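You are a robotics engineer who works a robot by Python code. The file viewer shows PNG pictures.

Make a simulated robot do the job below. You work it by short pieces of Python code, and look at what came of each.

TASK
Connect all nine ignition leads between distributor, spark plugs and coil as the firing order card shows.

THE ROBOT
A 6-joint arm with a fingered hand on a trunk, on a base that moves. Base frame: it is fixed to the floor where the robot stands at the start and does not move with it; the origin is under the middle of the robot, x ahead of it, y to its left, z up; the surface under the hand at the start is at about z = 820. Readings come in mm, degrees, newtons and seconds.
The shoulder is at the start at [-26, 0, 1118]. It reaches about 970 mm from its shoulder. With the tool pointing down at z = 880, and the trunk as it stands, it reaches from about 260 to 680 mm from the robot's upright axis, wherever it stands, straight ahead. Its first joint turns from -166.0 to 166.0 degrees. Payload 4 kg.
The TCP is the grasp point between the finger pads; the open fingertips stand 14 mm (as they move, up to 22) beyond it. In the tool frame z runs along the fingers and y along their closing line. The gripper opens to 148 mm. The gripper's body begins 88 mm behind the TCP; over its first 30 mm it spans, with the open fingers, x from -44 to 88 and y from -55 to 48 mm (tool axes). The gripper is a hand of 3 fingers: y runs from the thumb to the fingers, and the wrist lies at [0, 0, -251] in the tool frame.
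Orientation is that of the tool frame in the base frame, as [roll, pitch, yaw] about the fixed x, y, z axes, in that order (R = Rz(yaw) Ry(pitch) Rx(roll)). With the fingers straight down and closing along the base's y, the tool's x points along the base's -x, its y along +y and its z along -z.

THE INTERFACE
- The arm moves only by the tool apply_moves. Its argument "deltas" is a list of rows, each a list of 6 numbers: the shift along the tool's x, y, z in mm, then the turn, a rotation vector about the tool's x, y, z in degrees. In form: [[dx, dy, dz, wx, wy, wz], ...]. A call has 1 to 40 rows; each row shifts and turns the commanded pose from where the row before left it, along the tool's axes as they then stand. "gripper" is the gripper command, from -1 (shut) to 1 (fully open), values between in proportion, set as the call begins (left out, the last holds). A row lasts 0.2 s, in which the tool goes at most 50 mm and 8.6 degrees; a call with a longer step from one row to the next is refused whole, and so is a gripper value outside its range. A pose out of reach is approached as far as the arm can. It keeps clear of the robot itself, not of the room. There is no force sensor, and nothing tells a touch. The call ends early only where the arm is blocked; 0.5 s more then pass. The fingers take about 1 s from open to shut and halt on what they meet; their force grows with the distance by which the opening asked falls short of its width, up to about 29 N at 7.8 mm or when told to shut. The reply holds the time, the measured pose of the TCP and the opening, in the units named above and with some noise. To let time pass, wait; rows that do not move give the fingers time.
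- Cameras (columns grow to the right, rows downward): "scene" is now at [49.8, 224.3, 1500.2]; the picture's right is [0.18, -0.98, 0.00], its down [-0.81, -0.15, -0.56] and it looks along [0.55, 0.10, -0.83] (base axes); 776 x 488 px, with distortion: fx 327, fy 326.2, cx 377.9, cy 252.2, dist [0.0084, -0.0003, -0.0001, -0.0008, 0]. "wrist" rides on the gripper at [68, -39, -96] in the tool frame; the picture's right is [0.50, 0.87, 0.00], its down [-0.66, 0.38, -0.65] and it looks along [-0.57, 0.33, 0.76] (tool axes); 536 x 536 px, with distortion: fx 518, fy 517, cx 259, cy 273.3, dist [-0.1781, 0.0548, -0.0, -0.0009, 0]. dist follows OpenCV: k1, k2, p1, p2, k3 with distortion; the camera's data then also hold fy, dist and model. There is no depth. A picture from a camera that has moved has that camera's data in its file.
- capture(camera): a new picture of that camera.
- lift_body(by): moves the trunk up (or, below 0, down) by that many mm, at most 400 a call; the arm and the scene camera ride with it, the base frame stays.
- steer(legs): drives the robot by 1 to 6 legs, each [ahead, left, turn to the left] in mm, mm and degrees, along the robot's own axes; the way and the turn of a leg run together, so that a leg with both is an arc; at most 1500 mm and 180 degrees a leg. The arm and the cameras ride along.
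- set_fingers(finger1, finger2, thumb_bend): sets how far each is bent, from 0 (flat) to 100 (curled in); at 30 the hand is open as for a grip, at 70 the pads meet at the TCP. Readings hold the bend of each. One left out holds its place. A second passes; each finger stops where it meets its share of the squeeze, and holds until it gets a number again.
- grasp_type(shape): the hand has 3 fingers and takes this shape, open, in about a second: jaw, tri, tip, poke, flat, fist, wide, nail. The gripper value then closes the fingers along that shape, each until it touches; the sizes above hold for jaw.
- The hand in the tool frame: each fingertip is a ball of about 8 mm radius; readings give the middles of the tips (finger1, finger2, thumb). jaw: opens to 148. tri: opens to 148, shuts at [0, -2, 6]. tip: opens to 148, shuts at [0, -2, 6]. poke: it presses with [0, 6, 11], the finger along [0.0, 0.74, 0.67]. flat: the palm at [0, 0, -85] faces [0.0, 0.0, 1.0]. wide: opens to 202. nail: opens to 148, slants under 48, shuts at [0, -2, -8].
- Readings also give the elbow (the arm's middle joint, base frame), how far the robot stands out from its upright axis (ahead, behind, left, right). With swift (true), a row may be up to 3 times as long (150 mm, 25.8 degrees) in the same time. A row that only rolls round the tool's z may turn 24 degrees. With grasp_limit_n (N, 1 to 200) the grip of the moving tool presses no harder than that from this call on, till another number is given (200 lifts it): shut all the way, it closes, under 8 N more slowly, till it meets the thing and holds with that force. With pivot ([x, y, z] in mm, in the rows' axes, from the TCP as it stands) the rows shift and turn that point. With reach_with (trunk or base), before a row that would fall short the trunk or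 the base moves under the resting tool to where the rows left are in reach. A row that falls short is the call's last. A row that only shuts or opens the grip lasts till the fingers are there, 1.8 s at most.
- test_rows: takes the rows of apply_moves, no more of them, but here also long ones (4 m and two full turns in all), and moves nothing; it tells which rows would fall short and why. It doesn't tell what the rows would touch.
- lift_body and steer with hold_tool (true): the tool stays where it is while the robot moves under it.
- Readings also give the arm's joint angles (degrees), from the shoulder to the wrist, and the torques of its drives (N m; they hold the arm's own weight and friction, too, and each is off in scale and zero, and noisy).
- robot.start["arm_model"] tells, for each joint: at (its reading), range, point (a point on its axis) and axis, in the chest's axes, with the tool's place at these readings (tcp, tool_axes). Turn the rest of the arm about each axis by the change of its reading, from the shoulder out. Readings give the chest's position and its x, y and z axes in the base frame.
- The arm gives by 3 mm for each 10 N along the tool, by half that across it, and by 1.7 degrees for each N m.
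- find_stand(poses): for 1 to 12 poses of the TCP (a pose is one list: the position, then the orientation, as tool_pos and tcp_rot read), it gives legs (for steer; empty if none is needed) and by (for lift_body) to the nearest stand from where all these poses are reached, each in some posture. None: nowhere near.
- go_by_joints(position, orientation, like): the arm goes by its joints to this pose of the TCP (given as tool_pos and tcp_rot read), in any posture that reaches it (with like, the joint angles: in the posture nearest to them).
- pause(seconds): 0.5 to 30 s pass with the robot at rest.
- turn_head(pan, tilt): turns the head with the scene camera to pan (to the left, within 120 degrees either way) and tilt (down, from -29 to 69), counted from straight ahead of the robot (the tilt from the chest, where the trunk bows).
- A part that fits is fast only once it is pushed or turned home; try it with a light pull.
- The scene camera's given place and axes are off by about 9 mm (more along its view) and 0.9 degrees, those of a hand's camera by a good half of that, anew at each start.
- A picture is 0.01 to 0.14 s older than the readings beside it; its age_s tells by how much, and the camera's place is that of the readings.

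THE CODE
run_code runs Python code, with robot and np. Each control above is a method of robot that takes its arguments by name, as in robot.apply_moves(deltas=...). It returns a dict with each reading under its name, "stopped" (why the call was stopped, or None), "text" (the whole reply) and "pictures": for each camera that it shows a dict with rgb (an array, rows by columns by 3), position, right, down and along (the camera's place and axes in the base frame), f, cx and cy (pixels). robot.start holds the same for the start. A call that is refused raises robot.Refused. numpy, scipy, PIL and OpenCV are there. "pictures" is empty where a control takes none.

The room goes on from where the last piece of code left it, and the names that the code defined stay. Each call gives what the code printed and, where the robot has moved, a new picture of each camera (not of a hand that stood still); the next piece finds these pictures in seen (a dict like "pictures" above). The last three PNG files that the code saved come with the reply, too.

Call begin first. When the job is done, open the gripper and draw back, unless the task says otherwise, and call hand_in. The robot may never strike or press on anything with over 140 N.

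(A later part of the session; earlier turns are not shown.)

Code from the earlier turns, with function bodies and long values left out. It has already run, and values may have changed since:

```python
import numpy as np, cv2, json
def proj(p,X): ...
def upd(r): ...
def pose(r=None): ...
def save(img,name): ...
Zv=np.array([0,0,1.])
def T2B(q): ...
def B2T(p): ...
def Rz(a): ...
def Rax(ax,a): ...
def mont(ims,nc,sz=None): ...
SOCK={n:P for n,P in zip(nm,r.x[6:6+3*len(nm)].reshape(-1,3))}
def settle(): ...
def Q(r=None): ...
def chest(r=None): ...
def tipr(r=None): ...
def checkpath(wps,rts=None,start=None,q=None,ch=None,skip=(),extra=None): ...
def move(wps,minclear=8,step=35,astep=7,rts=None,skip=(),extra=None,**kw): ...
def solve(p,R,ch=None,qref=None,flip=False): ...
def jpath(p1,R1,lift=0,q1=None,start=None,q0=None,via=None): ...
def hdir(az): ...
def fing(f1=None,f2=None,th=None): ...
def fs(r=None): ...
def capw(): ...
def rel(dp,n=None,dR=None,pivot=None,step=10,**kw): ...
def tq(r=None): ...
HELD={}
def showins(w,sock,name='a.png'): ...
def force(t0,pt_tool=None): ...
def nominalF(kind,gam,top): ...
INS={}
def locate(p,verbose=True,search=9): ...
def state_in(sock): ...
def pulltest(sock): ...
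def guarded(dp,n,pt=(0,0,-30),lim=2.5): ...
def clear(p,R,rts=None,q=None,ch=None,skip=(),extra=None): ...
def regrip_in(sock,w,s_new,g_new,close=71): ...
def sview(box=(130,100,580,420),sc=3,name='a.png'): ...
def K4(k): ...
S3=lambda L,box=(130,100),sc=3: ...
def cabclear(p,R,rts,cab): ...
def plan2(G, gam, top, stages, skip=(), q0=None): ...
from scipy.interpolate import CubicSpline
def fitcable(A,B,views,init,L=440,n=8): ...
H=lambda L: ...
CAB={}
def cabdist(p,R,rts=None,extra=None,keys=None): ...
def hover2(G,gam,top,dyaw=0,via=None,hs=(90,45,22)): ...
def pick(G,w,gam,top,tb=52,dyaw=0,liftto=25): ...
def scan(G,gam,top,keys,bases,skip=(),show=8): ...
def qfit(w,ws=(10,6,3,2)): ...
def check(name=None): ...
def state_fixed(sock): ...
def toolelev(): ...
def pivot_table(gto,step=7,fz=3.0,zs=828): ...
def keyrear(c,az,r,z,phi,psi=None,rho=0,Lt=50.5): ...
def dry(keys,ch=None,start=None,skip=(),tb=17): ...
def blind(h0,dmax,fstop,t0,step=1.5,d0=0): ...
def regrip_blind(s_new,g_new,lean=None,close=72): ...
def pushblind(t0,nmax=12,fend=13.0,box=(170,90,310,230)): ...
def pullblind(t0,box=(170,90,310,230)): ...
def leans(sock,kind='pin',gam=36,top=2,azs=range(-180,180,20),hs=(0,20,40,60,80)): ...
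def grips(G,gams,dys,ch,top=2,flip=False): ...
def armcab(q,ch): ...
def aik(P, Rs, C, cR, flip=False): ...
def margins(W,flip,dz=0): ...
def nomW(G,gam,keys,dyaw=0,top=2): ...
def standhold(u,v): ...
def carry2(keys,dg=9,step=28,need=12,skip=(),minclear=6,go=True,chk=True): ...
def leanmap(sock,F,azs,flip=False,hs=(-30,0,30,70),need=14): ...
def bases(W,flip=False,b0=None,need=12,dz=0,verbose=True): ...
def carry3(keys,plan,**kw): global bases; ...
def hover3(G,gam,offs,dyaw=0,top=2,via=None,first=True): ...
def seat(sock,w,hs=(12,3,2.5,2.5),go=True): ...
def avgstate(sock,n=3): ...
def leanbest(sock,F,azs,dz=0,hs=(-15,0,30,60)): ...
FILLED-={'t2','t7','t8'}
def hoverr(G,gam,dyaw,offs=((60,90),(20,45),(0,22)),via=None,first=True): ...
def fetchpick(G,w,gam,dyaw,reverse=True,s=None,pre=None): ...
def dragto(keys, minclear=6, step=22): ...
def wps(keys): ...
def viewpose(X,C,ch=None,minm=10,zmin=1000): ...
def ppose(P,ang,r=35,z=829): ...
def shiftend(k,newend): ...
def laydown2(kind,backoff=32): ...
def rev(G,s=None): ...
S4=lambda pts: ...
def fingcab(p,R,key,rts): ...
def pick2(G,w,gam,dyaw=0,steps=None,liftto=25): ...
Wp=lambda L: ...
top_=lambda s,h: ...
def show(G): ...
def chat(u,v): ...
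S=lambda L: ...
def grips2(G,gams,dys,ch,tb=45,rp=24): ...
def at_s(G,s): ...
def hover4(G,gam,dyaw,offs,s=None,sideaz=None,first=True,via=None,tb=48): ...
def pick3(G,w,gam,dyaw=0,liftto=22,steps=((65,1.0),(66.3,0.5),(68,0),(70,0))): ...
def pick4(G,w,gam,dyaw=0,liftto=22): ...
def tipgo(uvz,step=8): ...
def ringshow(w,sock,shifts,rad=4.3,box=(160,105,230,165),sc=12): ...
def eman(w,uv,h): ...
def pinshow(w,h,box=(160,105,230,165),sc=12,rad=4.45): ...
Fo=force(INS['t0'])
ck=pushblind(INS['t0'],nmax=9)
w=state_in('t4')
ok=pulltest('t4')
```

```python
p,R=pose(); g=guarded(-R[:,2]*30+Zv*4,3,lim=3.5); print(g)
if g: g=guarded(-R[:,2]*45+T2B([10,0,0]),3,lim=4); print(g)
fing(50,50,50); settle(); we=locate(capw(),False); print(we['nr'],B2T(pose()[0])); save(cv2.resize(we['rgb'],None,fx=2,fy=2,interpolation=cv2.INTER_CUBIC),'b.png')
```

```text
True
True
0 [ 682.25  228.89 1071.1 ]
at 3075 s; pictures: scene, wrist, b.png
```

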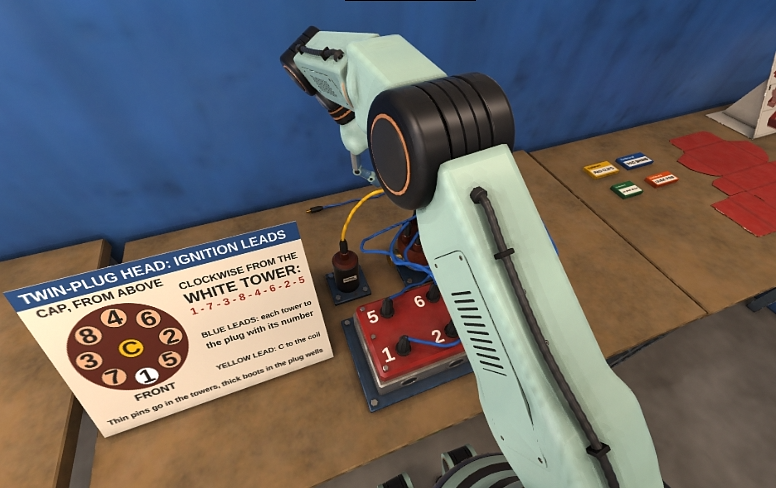

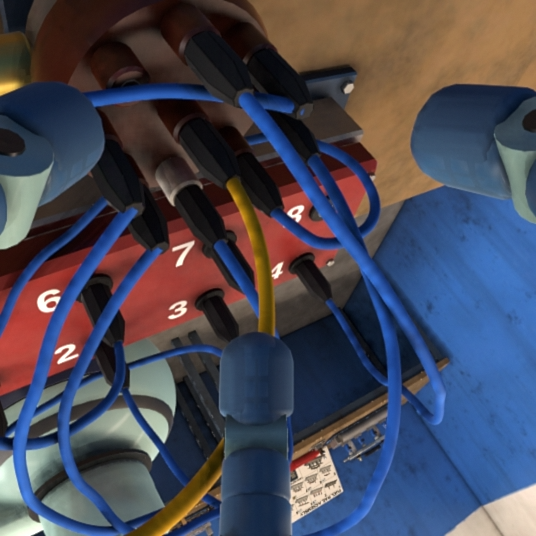

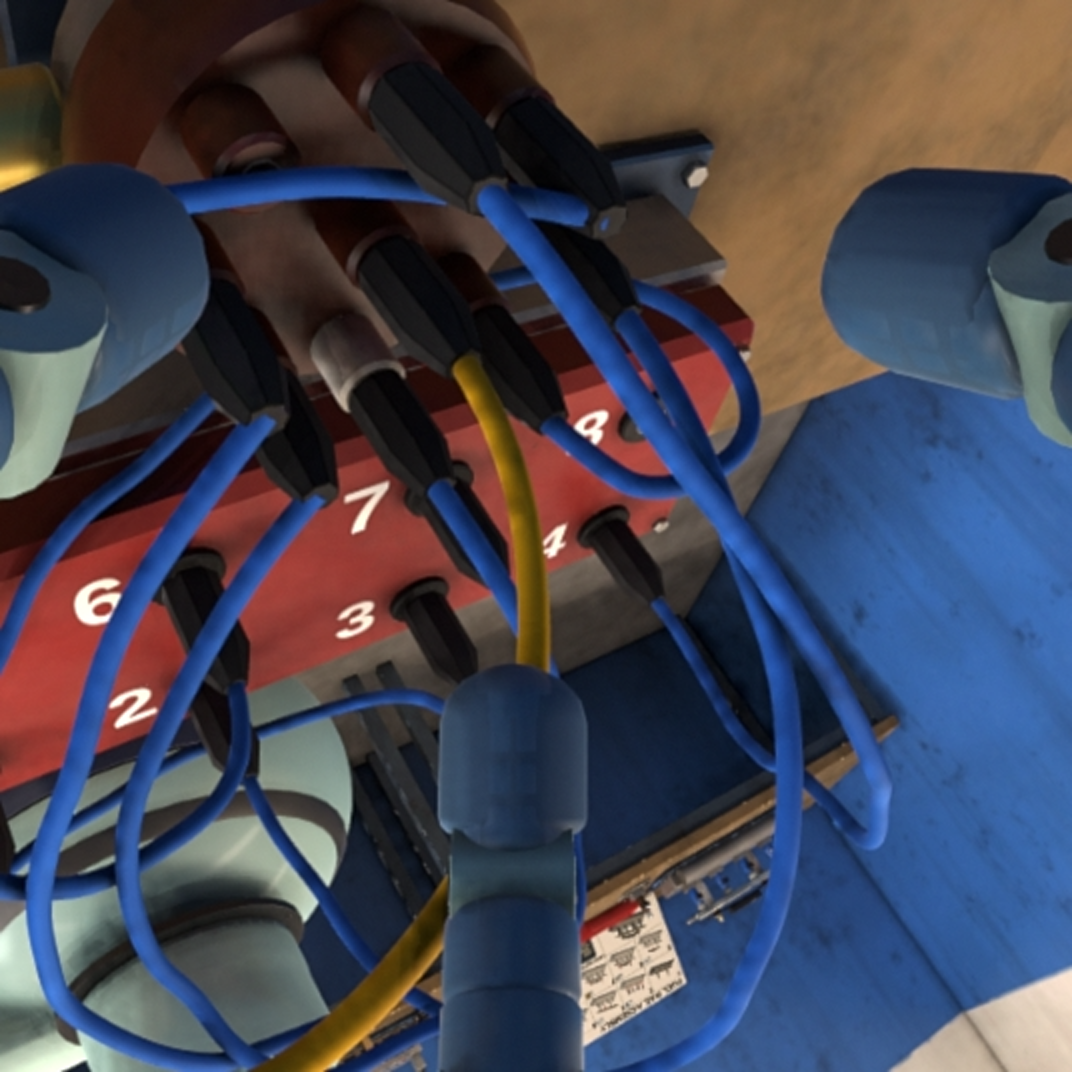

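```python
CAB[4]=np.array([T2B(x) for x in CubicSpline(np.linspace(0,1,7),[(375,31,968),(390,35,1040),(450,50,1100),(520,80,1110),(590,125,1085),(635,165,1030),(650,180,990)])(np.linspace(0,1,90))])
o=viewpose((630,190,965),(700,170,1240),zmin=1110)
for x in o[:4]: print(round(x[0]),B2T(x[1]),x[3].round(0),clear(x[1],x[2],None,x[3],chest()),min(cabdist(x[1],x[2]).values()),armcab(x[3],chest()))
x=o[0]; Wj=jpath(x[1],x[2],via=[T2B([695,225,1110])]); print([min(cabdist(a,b).values())[0] for a,b in Wj],checkpath(Wj))
```

```text
51 [ 672.53  175.95 1120.18] [  6.  12.  95. -18.  43. 153.] (96.3, 'in_t4', 8) (26, 10) (180, '2')
53 [ 673.49  177.78 1120.06] [16. 12. 96. 20. 41. 93.] (95.9, 'in_t4', 8) (36, 9) (161, '2')
56 [ 673.13  176.8  1120.09] [ 11.  11.  97.   0.  39. 124.] (96.3, 'in_t4', 8) (30, 9) (167, '2')
63 [ 673.6   178.81 1120.11] [21. 15. 92. 33. 50. 69.] (95.1, 'in_t4', 8) (35, 9) (162, '2')
[19, 23, 28, 29, 26, 24, 24, 26] {'ok': True, 'qm': 18.9, 'clear': (86.8, 'in_t3', 8), 'q': array([  6.01,  12.27,  94.63, -17.82,  43.07, 153.05]), 'dq': np.float64(3.8)}
at 3075 s; pictures: none, as the robot has not moved
```

```python
x=o[1]; Wj=jpath(x[1],x[2],via=[T2B([698,225,1112])]); print([min(cabdist(a,b).values())[0] for a,b in Wj]); move(Wj,step=20); settle()
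wf=locate(capw(),False); print(wf['nr']); im=cv2.resize(wf['rgb'],None,fx=2,fy=2,interpolation=cv2.INTER_CUBIC).copy()
P=proj(wf,np.array([SOCK['t8'],SOCK['t8']+Zv*18,SOCK['t8']+Zv*36]))*2; cv2.polylines(im,[P.astype(np.int32)],False,(0,255,0),1); save(im,'b.png')
```

```text
[21, 28, 35, 37, 35, 34, 35, 36]
1
at 3079 s; pictures: scene, wrist, b.png
```

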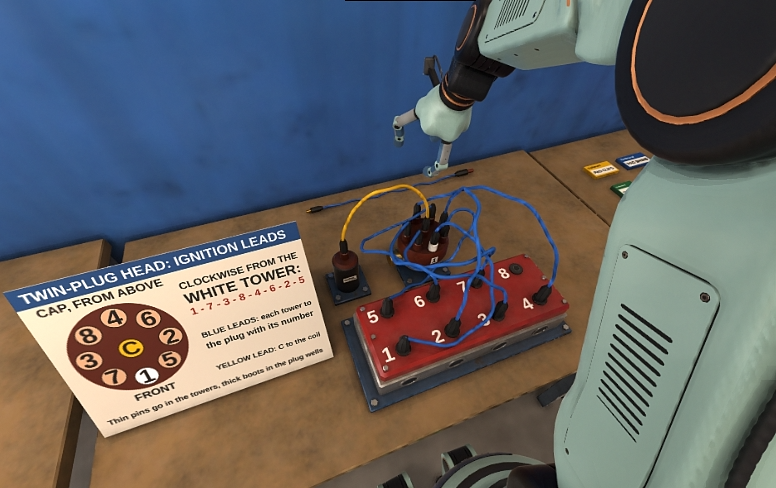

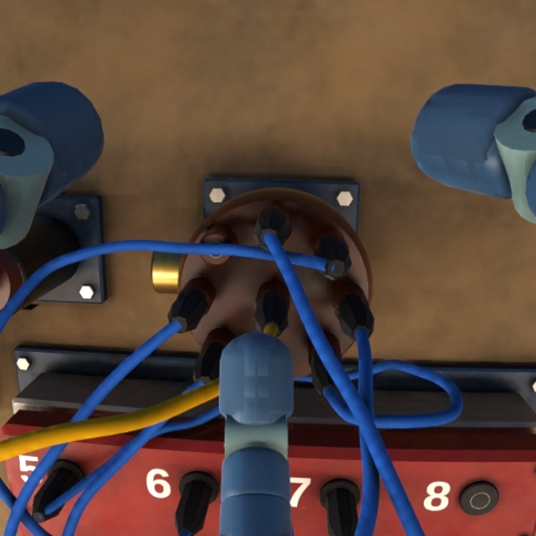

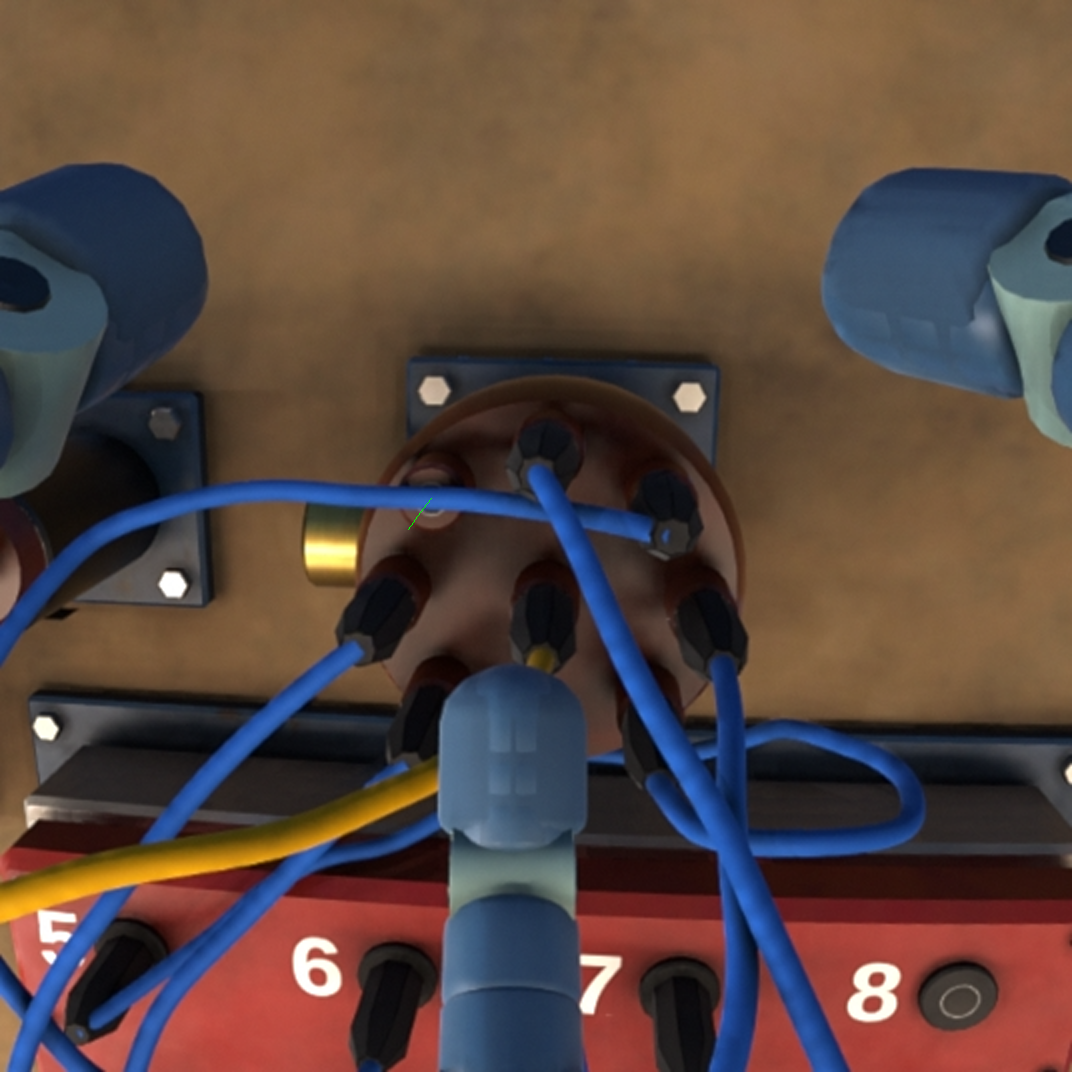

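```python
s2=sview((320,150,600,380),4,'a.png')
```

```text
at 3079 s; pictures: a.png
```

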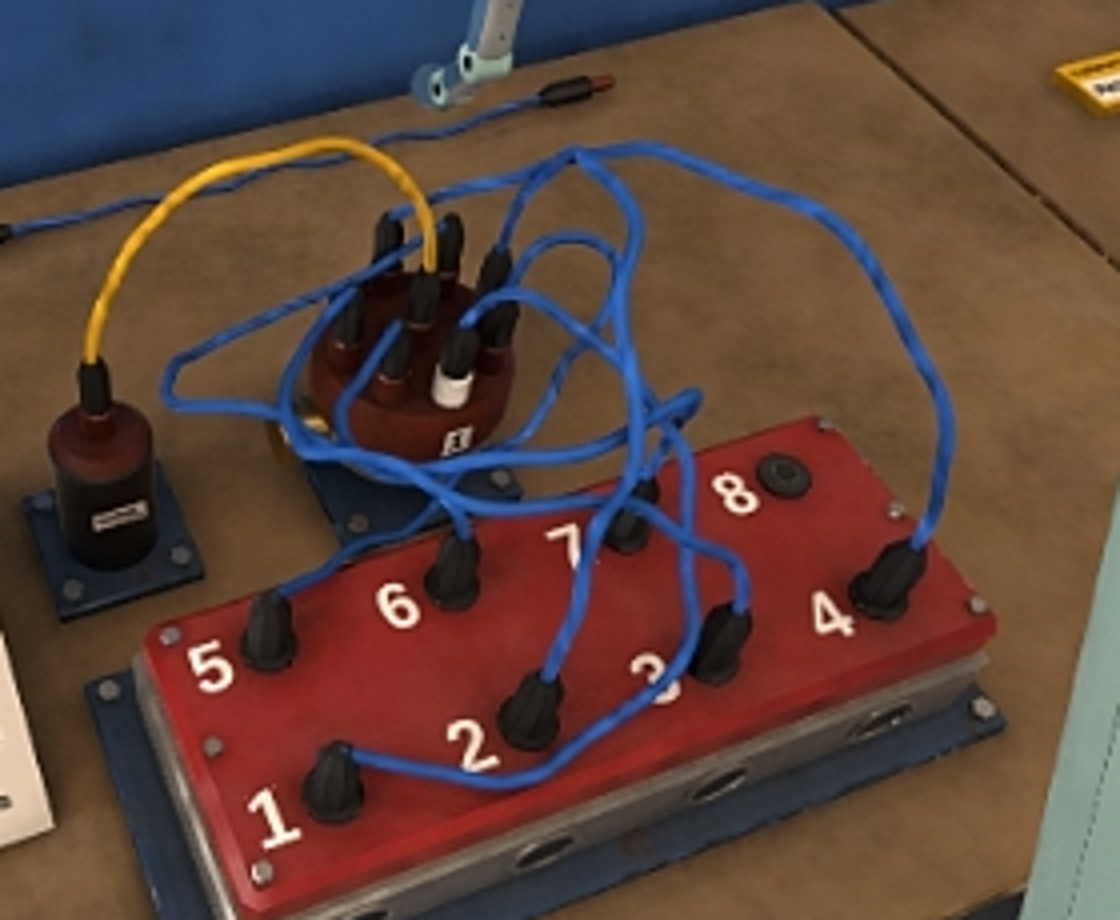

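```python
S=lambda L:[(320+x/4,150+y/4) for x,y in L]
CAB[4]=fitcable(top_('w4',43),top_('t4',36),[(s2,S([(922,540),(940,480),(943,410),(910,335),(870,265),(820,212),(740,182),(660,152),(600,152),(520,175),(450,192),(395,215)])),(we,Wp([(660,603),(700,675),(740,740),(810,785),(865,843),(882,790),(850,710),(790,610),(720,510),(640,400),(560,290),(490,200)])),(wf,Wp([(540,475),(580,560),(630,665),(690,770),(750,900),(825,1060)]))],[(390,35,1040),(450,50,1090),(520,80,1090),(590,125,1060)])
C=CAB[6]; CAB[6]=fitcable(B2T(C[0]),B2T(C[-1]),[(s2,S([(440,228),(390,260),(320,295),(240,330),(180,362),(168,395),(220,406),(275,412),(360,455),(430,485),(460,520)])),(we,Wp([(590,212),(520,200),(440,188),(340,182),(260,190),(180,200),(0,885),(100,882),(190,830),(235,770),(238,690)])),(wf,Wp([(650,528),(590,517),(500,503),(400,496),(290,490),(180,505),(100,540),(40,595),(5,650)]))],[B2T(c) for c in C[10:-5:12]])
print([tuple(int(round(z)) for z in B2T(c)) for c in CAB[6][:26:2]])
Fb=nominalF('boot',43,2); Fp=nominalF('pin',40,2)
leanbest('w8',Fb,(240,255,270,285,300,320))
leanbest('t8',Fp,(35,40,45,50,55,60),hs=(-15,0,15))
```

```text
px rms 1.1 len 447
[(375, 31, 967), (377, 35, 1007), (388, 43, 1044), (413, 49, 1073), (444, 60, 1097), (475, 79, 1112), (511, 94, 1110), (547, 111, 1098), (576, 128, 1077), (601, 144, 1051), (626, 162, 1024), (648, 177, 994)]
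px rms 0.8 len 440
[(637, 148, 988), (639, 181, 967), (639, 219, 956), (637, 259, 951), (629, 297, 952), (605, 326, 964), (573, 337, 984), (544, 328, 1008), (514, 307, 1023), (487, 280, 1022), (468, 250, 1004), (457, 231, 972)]
[(638, 149, 988), (638, 156, 982), (639, 164, 976), (639, 173, 971), (639, 182, 967), (639, 191, 964), (639, 200, 961), (639, 210, 958), (639, 220, 956), (639, 230, 955), (639, 240, 953), (638, 250, 952), (638, 260, 951)]
240 (19.0, 'engine', 16) {} [(52, [-160.0, 80.0], [21.0, 41.0, 82.0, 57.0, 58.0, -116.0]), (44, [-40.0, 40.0], [21.0, 26.0, 112.0, -113.0, -51.0, 47.0])]
255 (19.0, 'engine', 16) {} [(52, [-160.0, -80.0], [6.0, 42.0, 79.0, 54.0, 58.0, -114.0]), (42, [0.0, -80.0], [9.0, 24.0, 116.0, -115.0, -50.0, 44.0])]
270 (19.0, 'engine', 16) {} [(52, [-120.0, -240.0], [-8.0, 43.0, 76.0, 51.0, 58.0, -112.0]), (36, [-40.0, -280.0], [-14.0, 34.0, 95.0, -122.0, -49.0, 61.0])]
285 (19.0, 'engine', 16) {} [(52, [-40.0, -440.0], [-27.0, 49.0, 66.0, 47.0, 58.0, -104.0]), (30, [-40.0, -320.0], [-17.0, 42.0, 80.0, -131.0, -60.0, 63.0])]
300 (19.0, 'engine', 16) {} [(35, [-40.0, -360.0], [-21.0, 51.0, 60.0, 41.0, 74.0, -116.0]), (24, [-40.0, -360.0], [-21.0, 51.0, 60.0, -139.0, -74.0, 64.0])]
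320 (19.0, 'engine', 16) {} [(21, [40.0, -80.0], [1.0, 39.0, 84.0, 26.0, 85.0, -151.0]), (14, [-40.0, -240.0], [-13.0, 56.0, 50.0, -149.0, -94.0, 48.0])]
35 (-0.7, 'in_t4', 2) {} [(10, [120.0, 400.0], [8.0, 57.0, 43.0, -25.0, 102.0, 139.0]), (10, [120.0, 440.0], [11.0, 60.0, 39.0, 153.0, -102.0, -45.0])]
40 (1.5, 'in_t4', 2) {6: (2, 16)} [(15, [120.0, 440.0], [10.0, 56.0, 45.0, -29.0, 97.0, 133.0]), (14, [120.0, 480.0], [13.0, 59.0, 41.0, 150.0, -98.0, -51.0])]
45 (3.0, 'in_t3', 9) {6: (1, 16)} [(20, [120.0, 480.0], [13.0, 55.0, 48.0, -31.0, 93.0, 127.0]), (16, [120.0, 520.0], [16.0, 58.0, 42.0, 148.0, -93.0, -57.0])]
50 (1.1, 'in_t3', 10) {6: (0, 16)} [(25, [120.0, 520.0], [15.0, 54.0, 50.0, -34.0, 88.0, 122.0]), (18, [120.0, 560.0], [19.0, 57.0, 43.0, 146.0, -88.0, -63.0])]
55 (-1.0, 'in_t3', 10) {6: (-1, 16)} [(30, [120.0, 520.0], [15.0, 51.0, 56.0, -35.0, 83.0, 120.0]), (20, [120.0, 560.0], [18.0, 54.0, 51.0, 144.0, -83.0, -64.0])]
60 (-3.0, 'in_t3', 10) {6: (-2, 16), 3: (2, 10)} [(35, [120.0, 560.0], [18.0, 51.0, 57.0, -38.0, 77.0, 115.0]), (21, [120.0, 560.0], [18.0, 51.0, 57.0, 142.0, -77.0, -65.0])]
at 3079 s; pictures: none, as the robot has not moved
```

```python
for v in [(50,50,66),(85,85,None),(100,100,None)]:
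    if v[0]==85: fing(None,None,50)
    r=fing(*v); print(v,r['bend'],r['fingertips'])
r=fing(None,None,62); print(r['bend'],r['fingertips'])
```

```text
(50, 50, 66) [50.0, 50.0, 66.0] [[38.6, 21.4, 6.4], [-39.7, 23.3, 5.7], [0.3, -16.4, 6.6]]
(85, 85, None) [76.0, 75.0, 50.0] [[4.8, -2.6, -6.6], [-6.2, -2.0, -5.6], [0.7, -45.4, 6.3]]
(100, 100, None) [77.0, 76.0, 39.0] [[5.5, -6.4, -8.4], [-5.6, -4.9, -7.1], [0.2, -37.7, 2.9]]
[77.0, 77.0, 62.0] [[4.6, -4.8, -9.6], [-4.9, -4.1, -7.3], [-0.5, -17.7, 0.6]]
at 3085 s; pictures: scene, wrist
```

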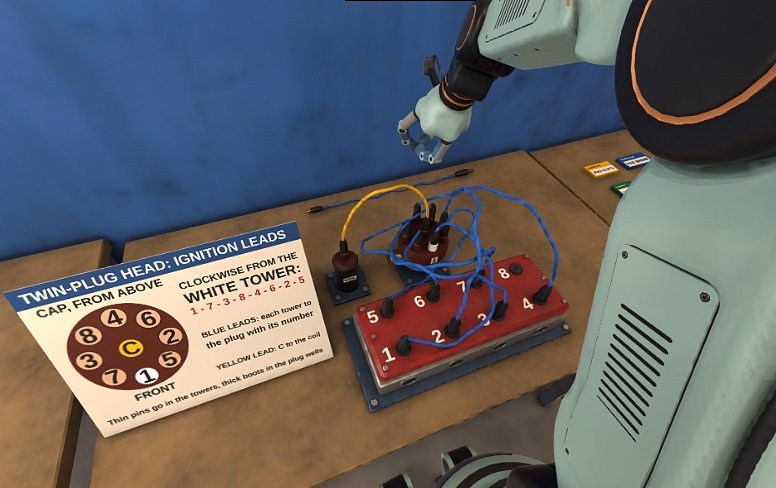

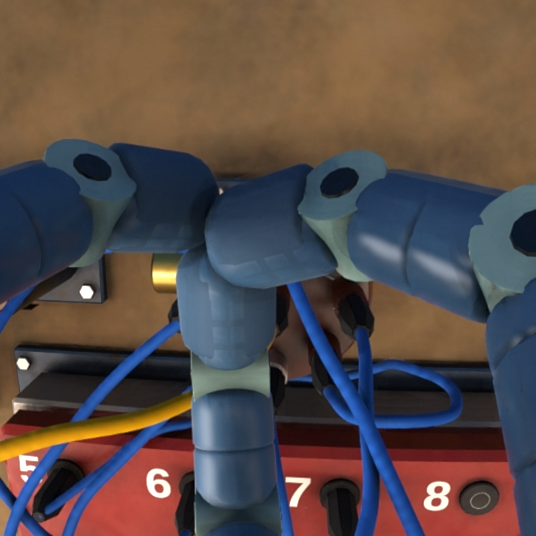

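```python
fing(50,50,50); fing(52,52,52); fs()
def Rpinch(thaz,tilt,taz):
    # hand pointing down, thumb toward thaz, wrist tipped by tilt toward taz
    z=-Zv; y=-hdir(thaz); R=np.c_[np.cross(y,z),y,z]; return Rax(np.cross(Zv,hdir(taz)),tilt)@R
C6=CAB.pop(6)
for thaz in (150,165,180):
  for tilt,taz in ((15,0),(25,0),(25,-20),(25,20)):
    R=Rpinch(thaz,tilt,taz); out=[]
    for P,rt in (((639,248,953),24),((680,244,925),24)):
        p=T2B(P)-R@[0,0,6]; so=[q for q in solve(p,R) if q[4]>0]
        out.append((so[0].round(0).tolist() if so else None,clear(p,R,np.full(3,rt)),min(cabdist(p,R,np.full(3,rt)).items(),key=lambda x:x[1]),armcab(so[0],chest()) if so else None))
    print(thaz,tilt,taz,out)
CAB[6]=C6; print(Q())
```

```text
bend [52.0, 52.0, 52.0] r [41.13 40.59 41.4 ] z [5.9 5.5 5.2] side [ 0.04 -0.7   0.  ] gap 57.8
150 15 0 [([4.0, 39.0, 73.0, -1.0, 74.0, 26.0], (-5.0, 't8', 8), (4, (6, 12)), (69, 'y')), ([4.0, 48.0, 60.0, -1.0, 78.0, 26.0], (14.6, 'dist', 9), (4, (33, 12)), (51, 'y'))]
150 25 0 [([4.0, 48.0, 59.0, -1.0, 90.0, 26.0], (-5.0, 't8', 8), (4, (7, 12)), (60, 'y')), ([4.0, 59.0, 40.0, -1.0, 97.0, 26.0], (16.0, 'dist', 9), (4, (41, 12)), (24, 'y'))]
150 25 -20 [([7.0, 47.0, 61.0, 6.0, 89.0, 21.0], (-6.8, 'in_t4', 12), (4, (-2, 12)), (65, 'y')), ([7.0, 58.0, 42.0, 6.0, 96.0, 22.0], (14.5, 'dist', 9), (4, (41, 12)), (31, 'y'))]
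150 25 20 [([0.0, 46.0, 62.0, -8.0, 87.0, 32.0], (-4.1, 't8', 8), (4, (16, 12)), (62, 'y')), ([1.0, 57.0, 45.0, -9.0, 93.0, 31.0], (17.0, 'dist', 8), (4, (42, 12)), (30, 'y'))]
165 15 0 [([4.0, 39.0, 73.0, -1.0, 74.0, 11.0], (-2.7, 't8', 9), (4, (10, 12)), (69, 'y')), ([4.0, 48.0, 60.0, -1.0, 78.0, 11.0], (18.2, 'dist', 17), (3, (36, 20)), (51, 'y'))]
165 25 0 [([4.0, 48.0, 59.0, -1.0, 90.0, 11.0], (-3.6, 't8', 9), (4, (14, 12)), (60, 'y')), ([4.0, 59.0, 40.0, -1.0, 97.0, 11.0], (20.4, 'dist', 16), (3, (45, 20)), (24, 'y'))]
165 25 -20 [([7.0, 47.0, 61.0, 6.0, 89.0, 6.0], (-6.3, 't8', 9), (4, (9, 12)), (65, 'y')), ([7.0, 58.0, 42.0, 6.0, 96.0, 7.0], (19.1, 'dist', 17), (3, (39, 20)), (31, 'y'))]
165 25 20 [([0.0, 46.0, 62.0, -8.0, 87.0, 17.0], (-2.4, 't8', 8), (3, (20, 18)), (62, 'y')), ([1.0, 57.0, 45.0, -9.0, 93.0, 16.0], (20.6, 'dist', 16), (3, (48, 20)), (30, 'y'))]
180 15 0 [([4.0, 39.0, 73.0, -1.0, 74.0, -4.0], (2.2, 't8', 9), ('y', (-10, 41)), (69, 'y')), ([4.0, 48.0, 60.0, -1.0, 78.0, -4.0], (11.4, 'dist', 17), (3, (27, 20)), (51, 'y'))]
180 25 0 [([4.0, 48.0, 59.0, -1.0, 90.0, -4.0], (1.9, 't8', 8), (3, (10, 18)), (60, 'y')), ([4.0, 59.0, 40.0, -1.0, 97.0, -4.0], (14.7, 'dist', 17), (3, (37, 20)), (24, 'y'))]
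180 25 -20 [([7.0, 47.0, 61.0, 6.0, 89.0, -9.0], (1.0, 't8', 9), (3, (6, 19)), (65, 'y')), ([7.0, 58.0, 42.0, 6.0, 96.0, -8.0], (12.4, 'dist', 17), (3, (33, 20)), (31, 'y'))]
180 25 20 [([0.0, 46.0, 62.0, -8.0, 87.0, 2.0], (2.3, 't8', 8), ('y', (9, 41)), (62, 'y')), ([1.0, 57.0, 45.0, -9.0, 93.0, 1.0], (15.4, 'dist', 16), (3, (40, 20)), (30, 'y'))]
[16.4 11.9 95.8 19.9 41.6 92.7]
at 3087 s; pictures: scene, wrist
```

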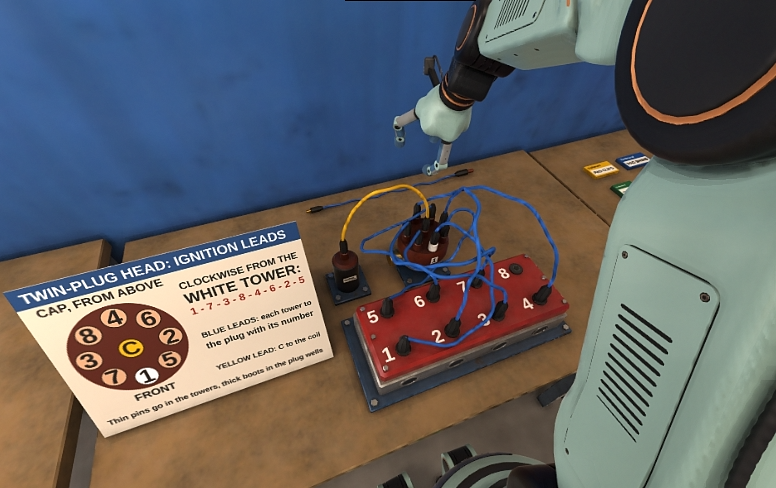

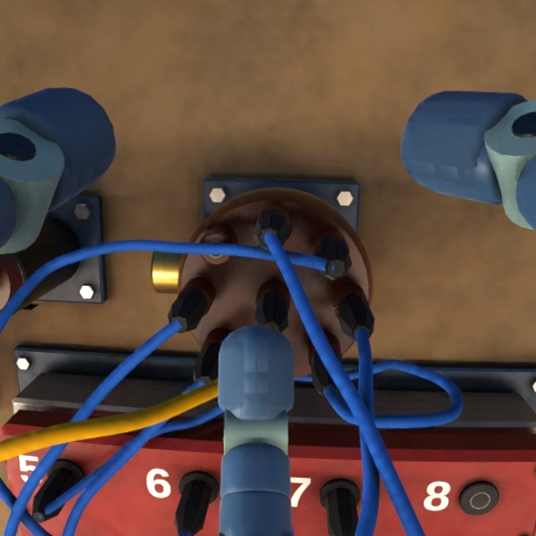

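```python
Rq=Rpinch(175,23,5); fing(61,61,61)
pq=lambda P:T2B(P)-Rq@[0,0,6]
Wj=jpath(pq((675,256,1030)),Rq,via=[T2B([705,215,1105])]); print([min(cabdist(a,b).items(),key=lambda x:x[1]) for a,b in Wj],checkpath(Wj))
assert min(min(cabdist(a,b).values())[0] for a,b in Wj)>12
move(Wj,step=20); settle(); wg=capw()
print(cabdist(pq((650,256,985)),Rq),clear(pq((650,256,985)),Rq))
move([(pq((650,256,985)),Rq)],step=12); settle(); wh=capw()
ims=[]
for p_ in (wg,wh):
    im=cv2.resize(p_['rgb'],None,fx=1.6,fy=1.6,interpolation=cv2.INTER_CUBIC).copy(); cv2.polylines(im,[(proj(p_,CAB[6][:40])*1.6).astype(np.int32)],False,(255,255,0),1)
    th=np.linspace(0,6.3,30); cv2.polylines(im,[(proj(p_,SOCK['t8']+4.6*np.c_[np.cos(th),np.sin(th),0*th])*1.6).astype(np.int32)],True,(0,255,0),1); ims.append(im)
save(np.hstack(ims),'a.png')
```

```text
[('y', (52, 10)), ('y', (59, 10)), ('y', (70, 10)), ('y', (64, 19)), ('y', (50, 20)), ('y', (39, 20)), ('y', (32, 20)), ('y', (31, 20))] {'ok': True, 'qm': 10.8, 'clear': (58.5, 'in_t4', 8), 'q': array([  2.14,  50.45,  40.16,  -2.59, 104.17,   2.65]), 'dq': np.float64(3.8)}
{5: (107, 9), 1: (90, 17), 'y': (34, 22), 3: (27, 16), 7: (59, 17), 2: (96, 10), 4: (36, 10), 6: (23, 8)} (23.4, 'in_t3', 16)
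at 3096 s; pictures: scene, wrist, a.png
```

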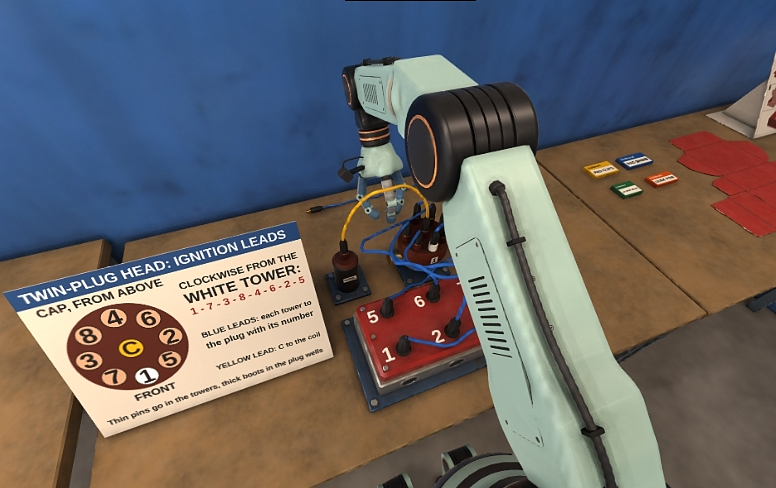

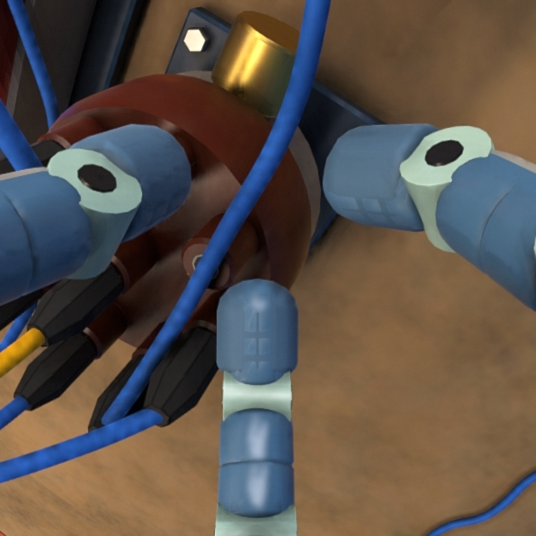

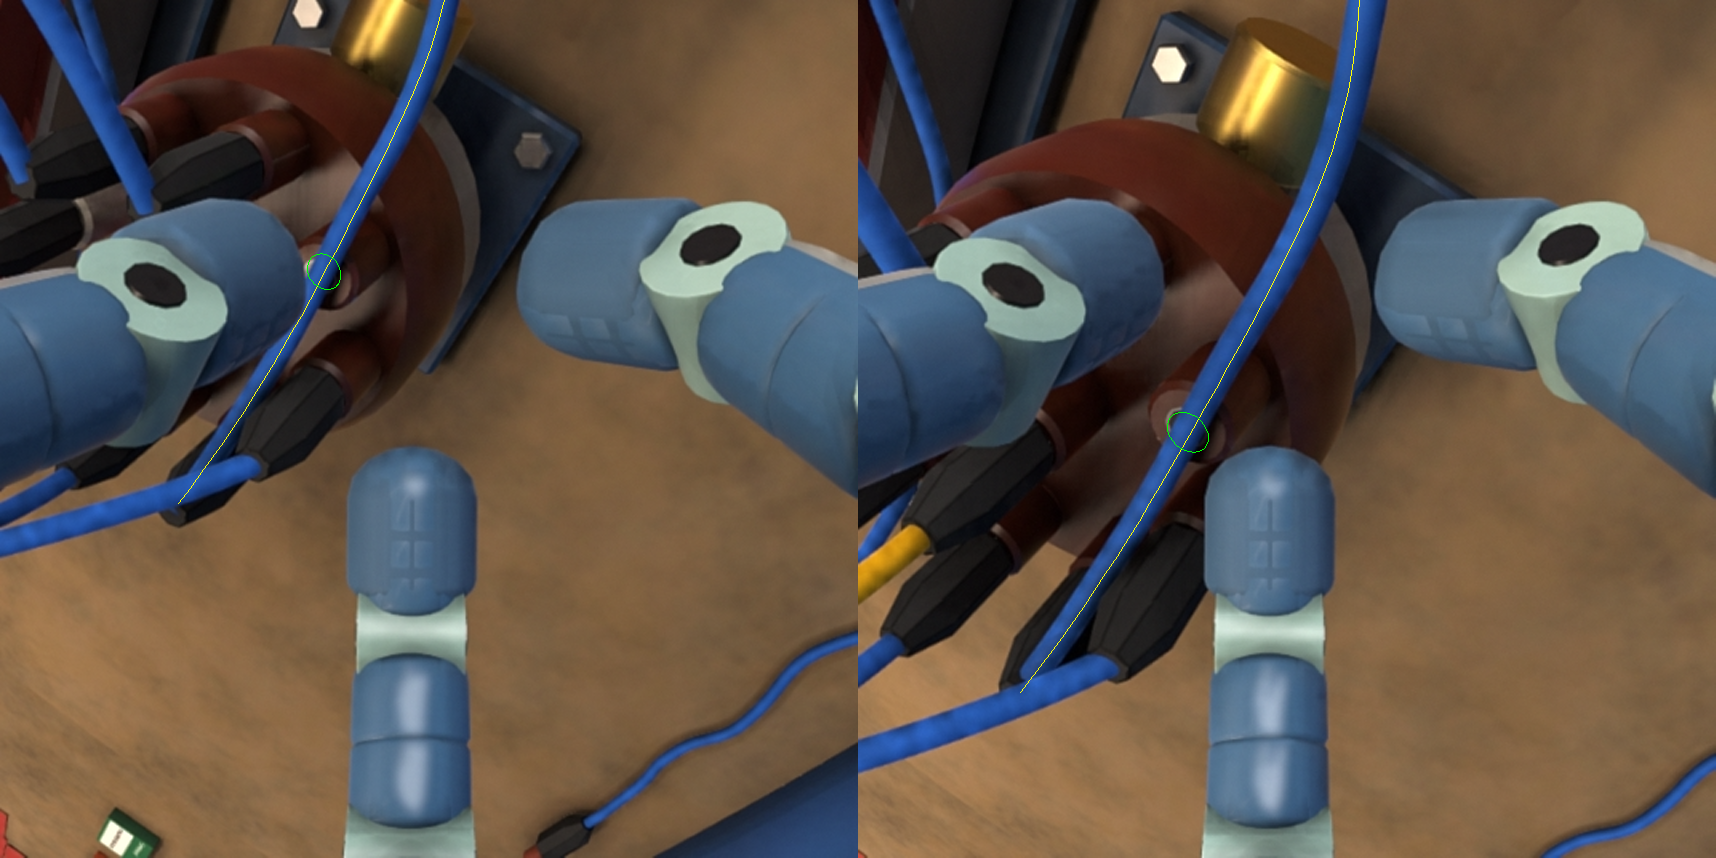

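```python
pq=lambda P:T2B(P)-Rq@[0,-3.8,6]
i=np.argmin(np.abs(np.array([B2T(x)[1] for x in CAB[6][:35]])-256)); Pc=B2T(CAB[6][i]); print(Pc)
Pc=np.array([Pc[0],256,Pc[2]+0.5]); print(clear(pq(Pc),Rq),cabdist(pq(Pc),Rq))
move([(pq(Pc+[4,0,14]),Rq),(pq(Pc),Rq)],step=6,minclear=2); settle(); a1=capw()['rgb']
fing(65,65,65); settle(); a2=capw()['rgb']; fing(68,68,68); settle(); fs(); save(mont([a1,a2,capw()['rgb']],3,(536,536)),'a.png')
```

```text
[638.23 254.7  951.46]
(6.4, 'dist', 8) {5: (105, 18), 1: (83, 18), 'y': (18, 41), 3: (18, 19), 7: (50, 18), 2: (92, 12), 4: (29, 12), 6: (3, 8)}
bend [67.0, 67.0, 68.0] r [12.7  14.34 13.6 ] z [5.9 6.  5.9] side [-0.4  -0.04  0.2 ] gap 7.3
at 3101 s; pictures: scene, wrist, a.png
```

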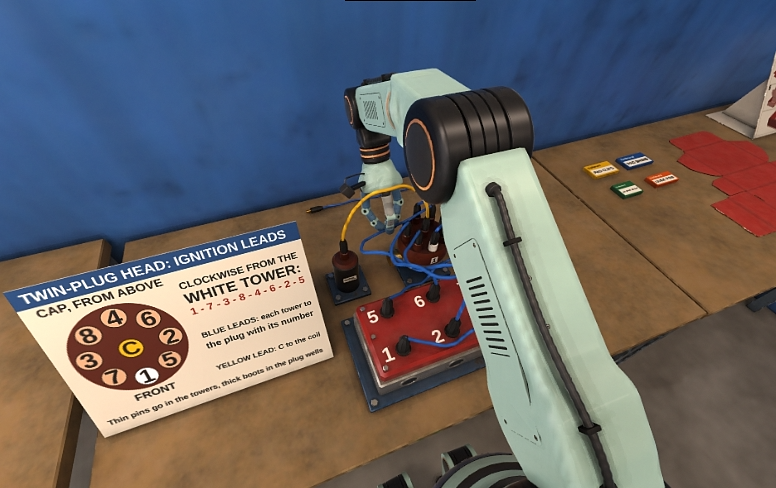

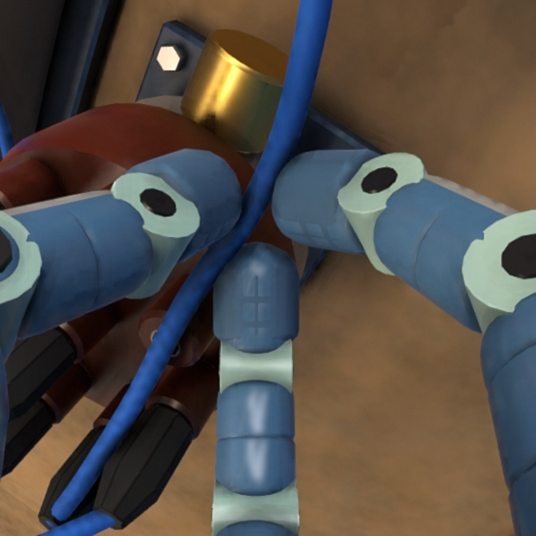

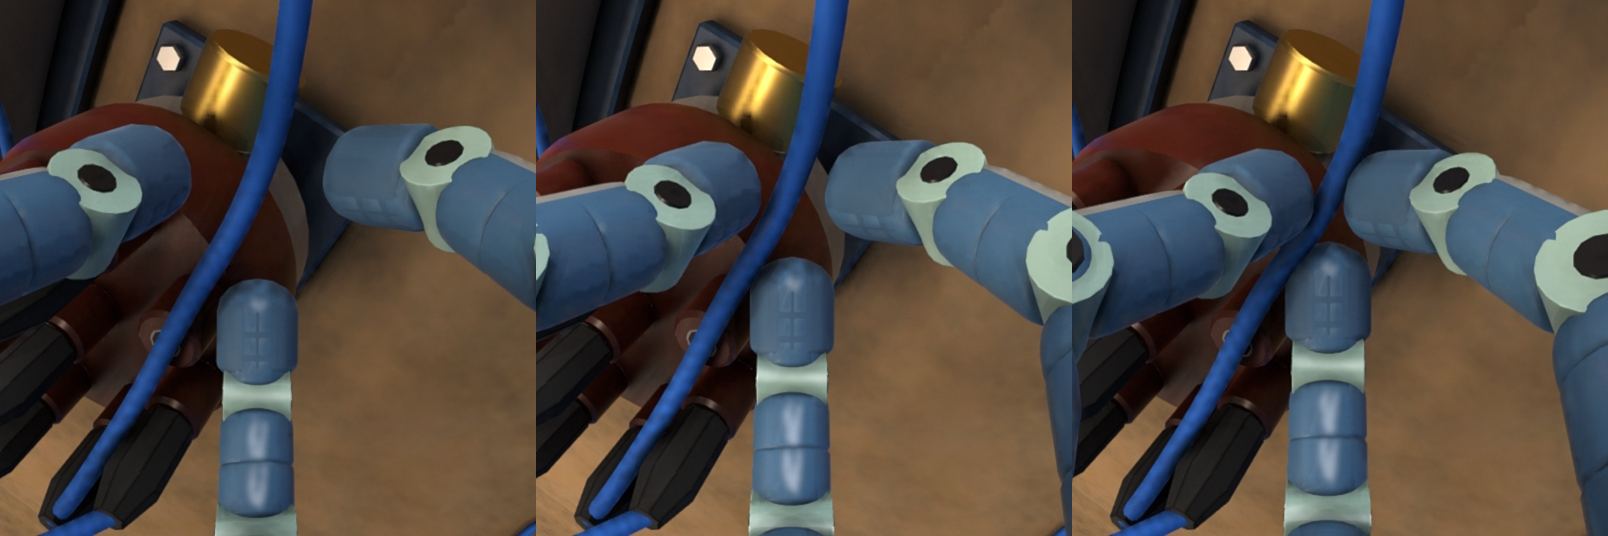

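```python
t0=tq(); ims=[]
def pqa(P,turn):
    R=Rz(turn)@Rq; return T2B(P)-R@[0,-3.8,6],R
for P,turn in [((652,254,952),-6),((665,249,951),-12),((677,242,948),-18),((676,238,936),-18)]:
    p,R=pqa(P,turn); move([(p,R)],step=6,astep=3,minclear=2); settle(); Fo=force(t0); print(P,Fo.round(1),tipr().round(1)); ims.append(capw()['rgb'])
    if np.linalg.norm(Fo)>5: break
save(mont(ims,4,(480,480)),'a.png')
```

```text
Traceback (most recent call last):
  File "code379", line 5, in <module>
    p,R=pqa(P,turn); move([(p,R)],step=6,astep=3,minclear=2); settle(); Fo=force(t0); print(P,Fo.round(1),tipr().round(1)); ims.append(capw()['rgb'])
                                                                           ~~~~~^^^^
  File "code36", line 3, in force
    p,R,pts,axs=fk(Q(),chest(),True); X=p+R@(HELD['F']['tip'] if pt_tool is None else np.array(pt_tool,float))
                                             ~~~~^^^^^
KeyError: 'F'
at 3102 s; pictures: scene, wrist
```

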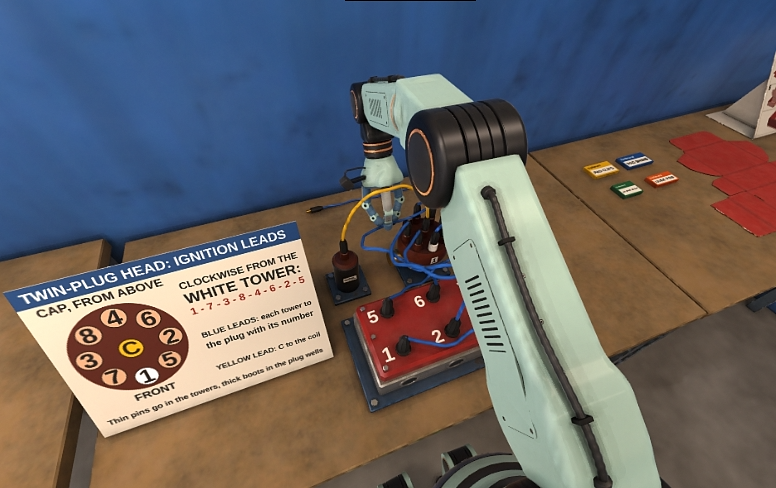

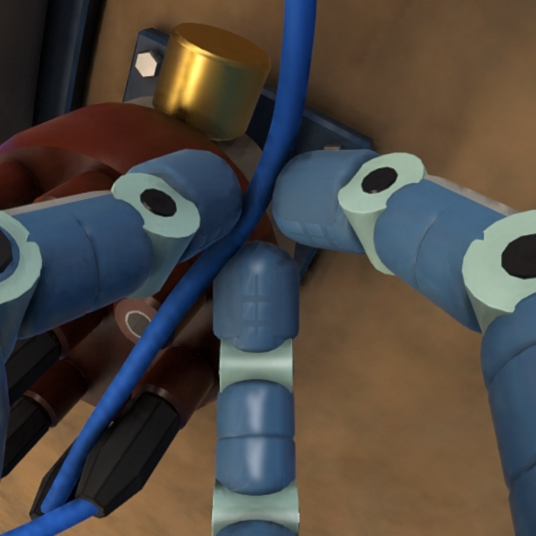

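```python
print(force(t0,(0,0,6)))
for P,turn in [((665,249,951),-12),((677,242,948),-18),((676,238,936),-18)]:
    p,R=pqa(P,turn); move([(p,R)],step=6,astep=3,minclear=2); settle(); Fo=force(t0,(0,0,6)); print(P,Fo.round(1),tipr().round(1)); ims.append(capw()['rgb'])
    if np.linalg.norm(Fo)>5: break
save(mont(ims,3,(536,536)),'a.png')
```

```text
[-0.38  0.25 -0.43]
(665, 249, 951) [-0.6  0.9 -1.2] [12.7 12.2 13.6]
(677, 242, 948) [-1.4 -0.3 -0.8] [11.6 12.2 13.6]
(676, 238, 936) [-1.3 -0.2 -0.9] [11.6 12.2 13.6]
at 3107 s; pictures: scene, wrist, a.png
```

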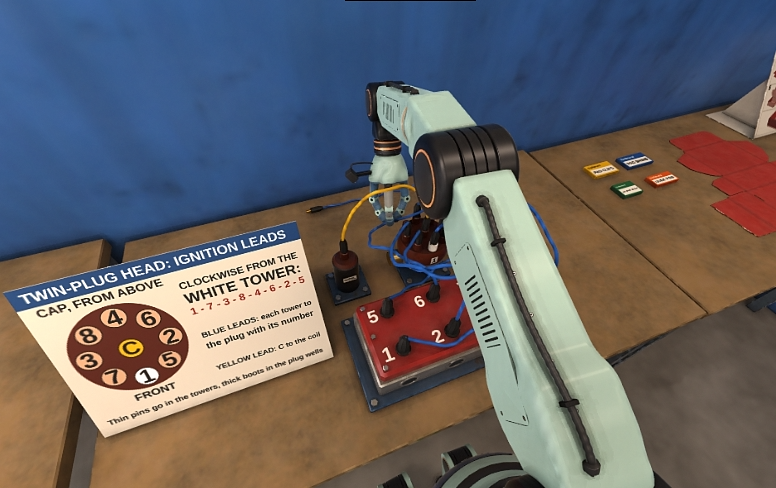

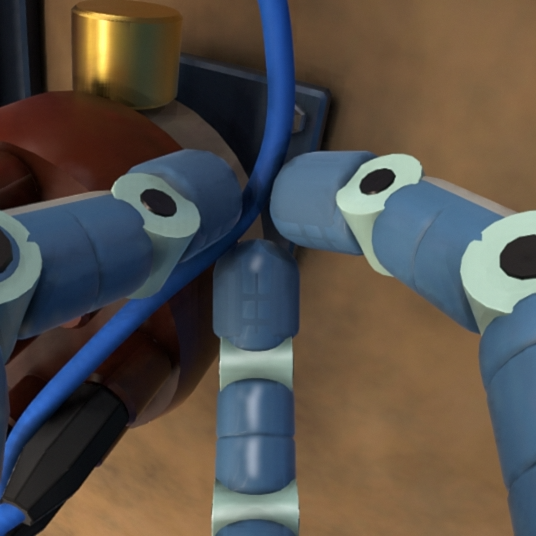

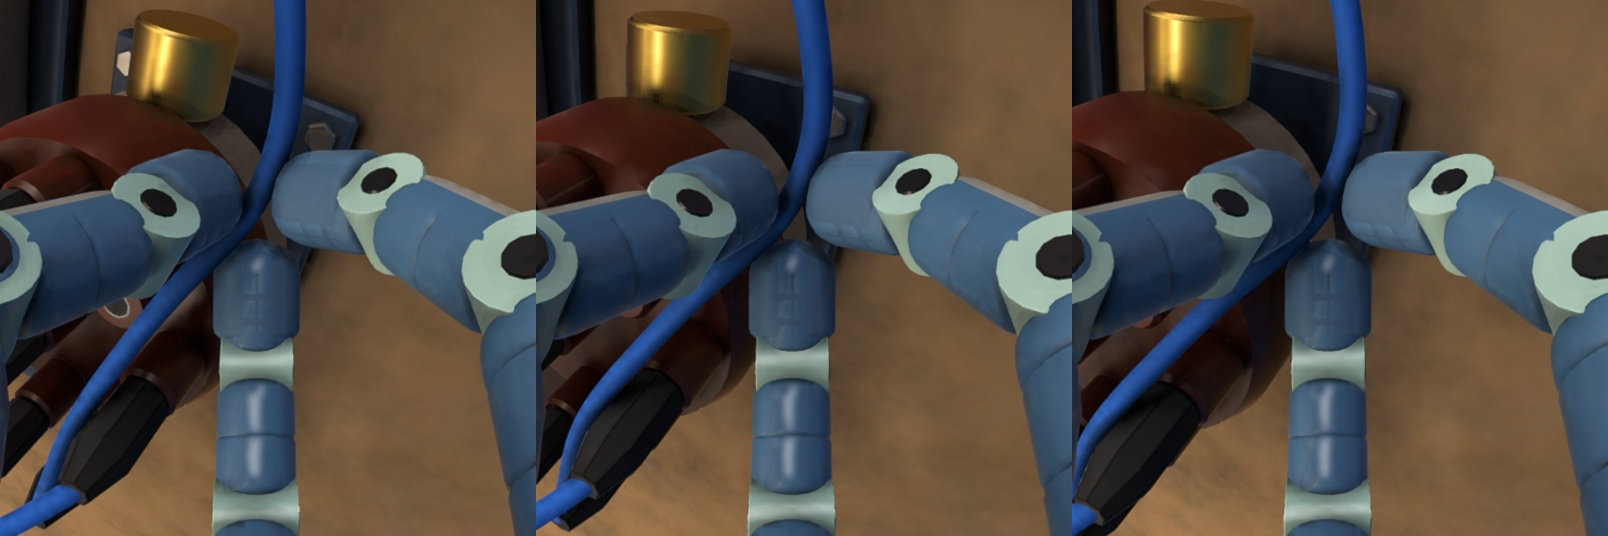

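```python
ims=[]
for P,turn in [((675,234,925),-18),((673,230,915),-18)]:
    p,R=pqa(P,turn); print(clear(p,R)); move([(p,R)],step=6,astep=3,minclear=2); settle(); Fo=force(t0,(0,0,6)); print(P,Fo.round(1),tipr().round(1)); ims.append(capw()['rgb'])
    if np.linalg.norm(Fo)>5: break
upd(robot.pause(seconds=12))
p,R=pqa((669,238,917),-14); print(clear(p,R,np.full(3,22))); move([(p,R)],step=6,astep=3,minclear=2); settle()
fing(62.5,62.5,64.5); settle(); ims.append(capw()['rgb'])
save(mont(ims,3,(536,536)),'a.png')
```

```text
(14.4, 'dist', 17)
(675, 234, 925) [-1.3  0.  -0.8] [11.6 12.2 13.6]
(9.8, 'dist', 18)
(673, 230, 915) [-1.2  0.  -0.4] [11.6 12.2 13.6]
(10.5, 'dist', 8)
at 3124 s; pictures: scene, wrist, a.png
```

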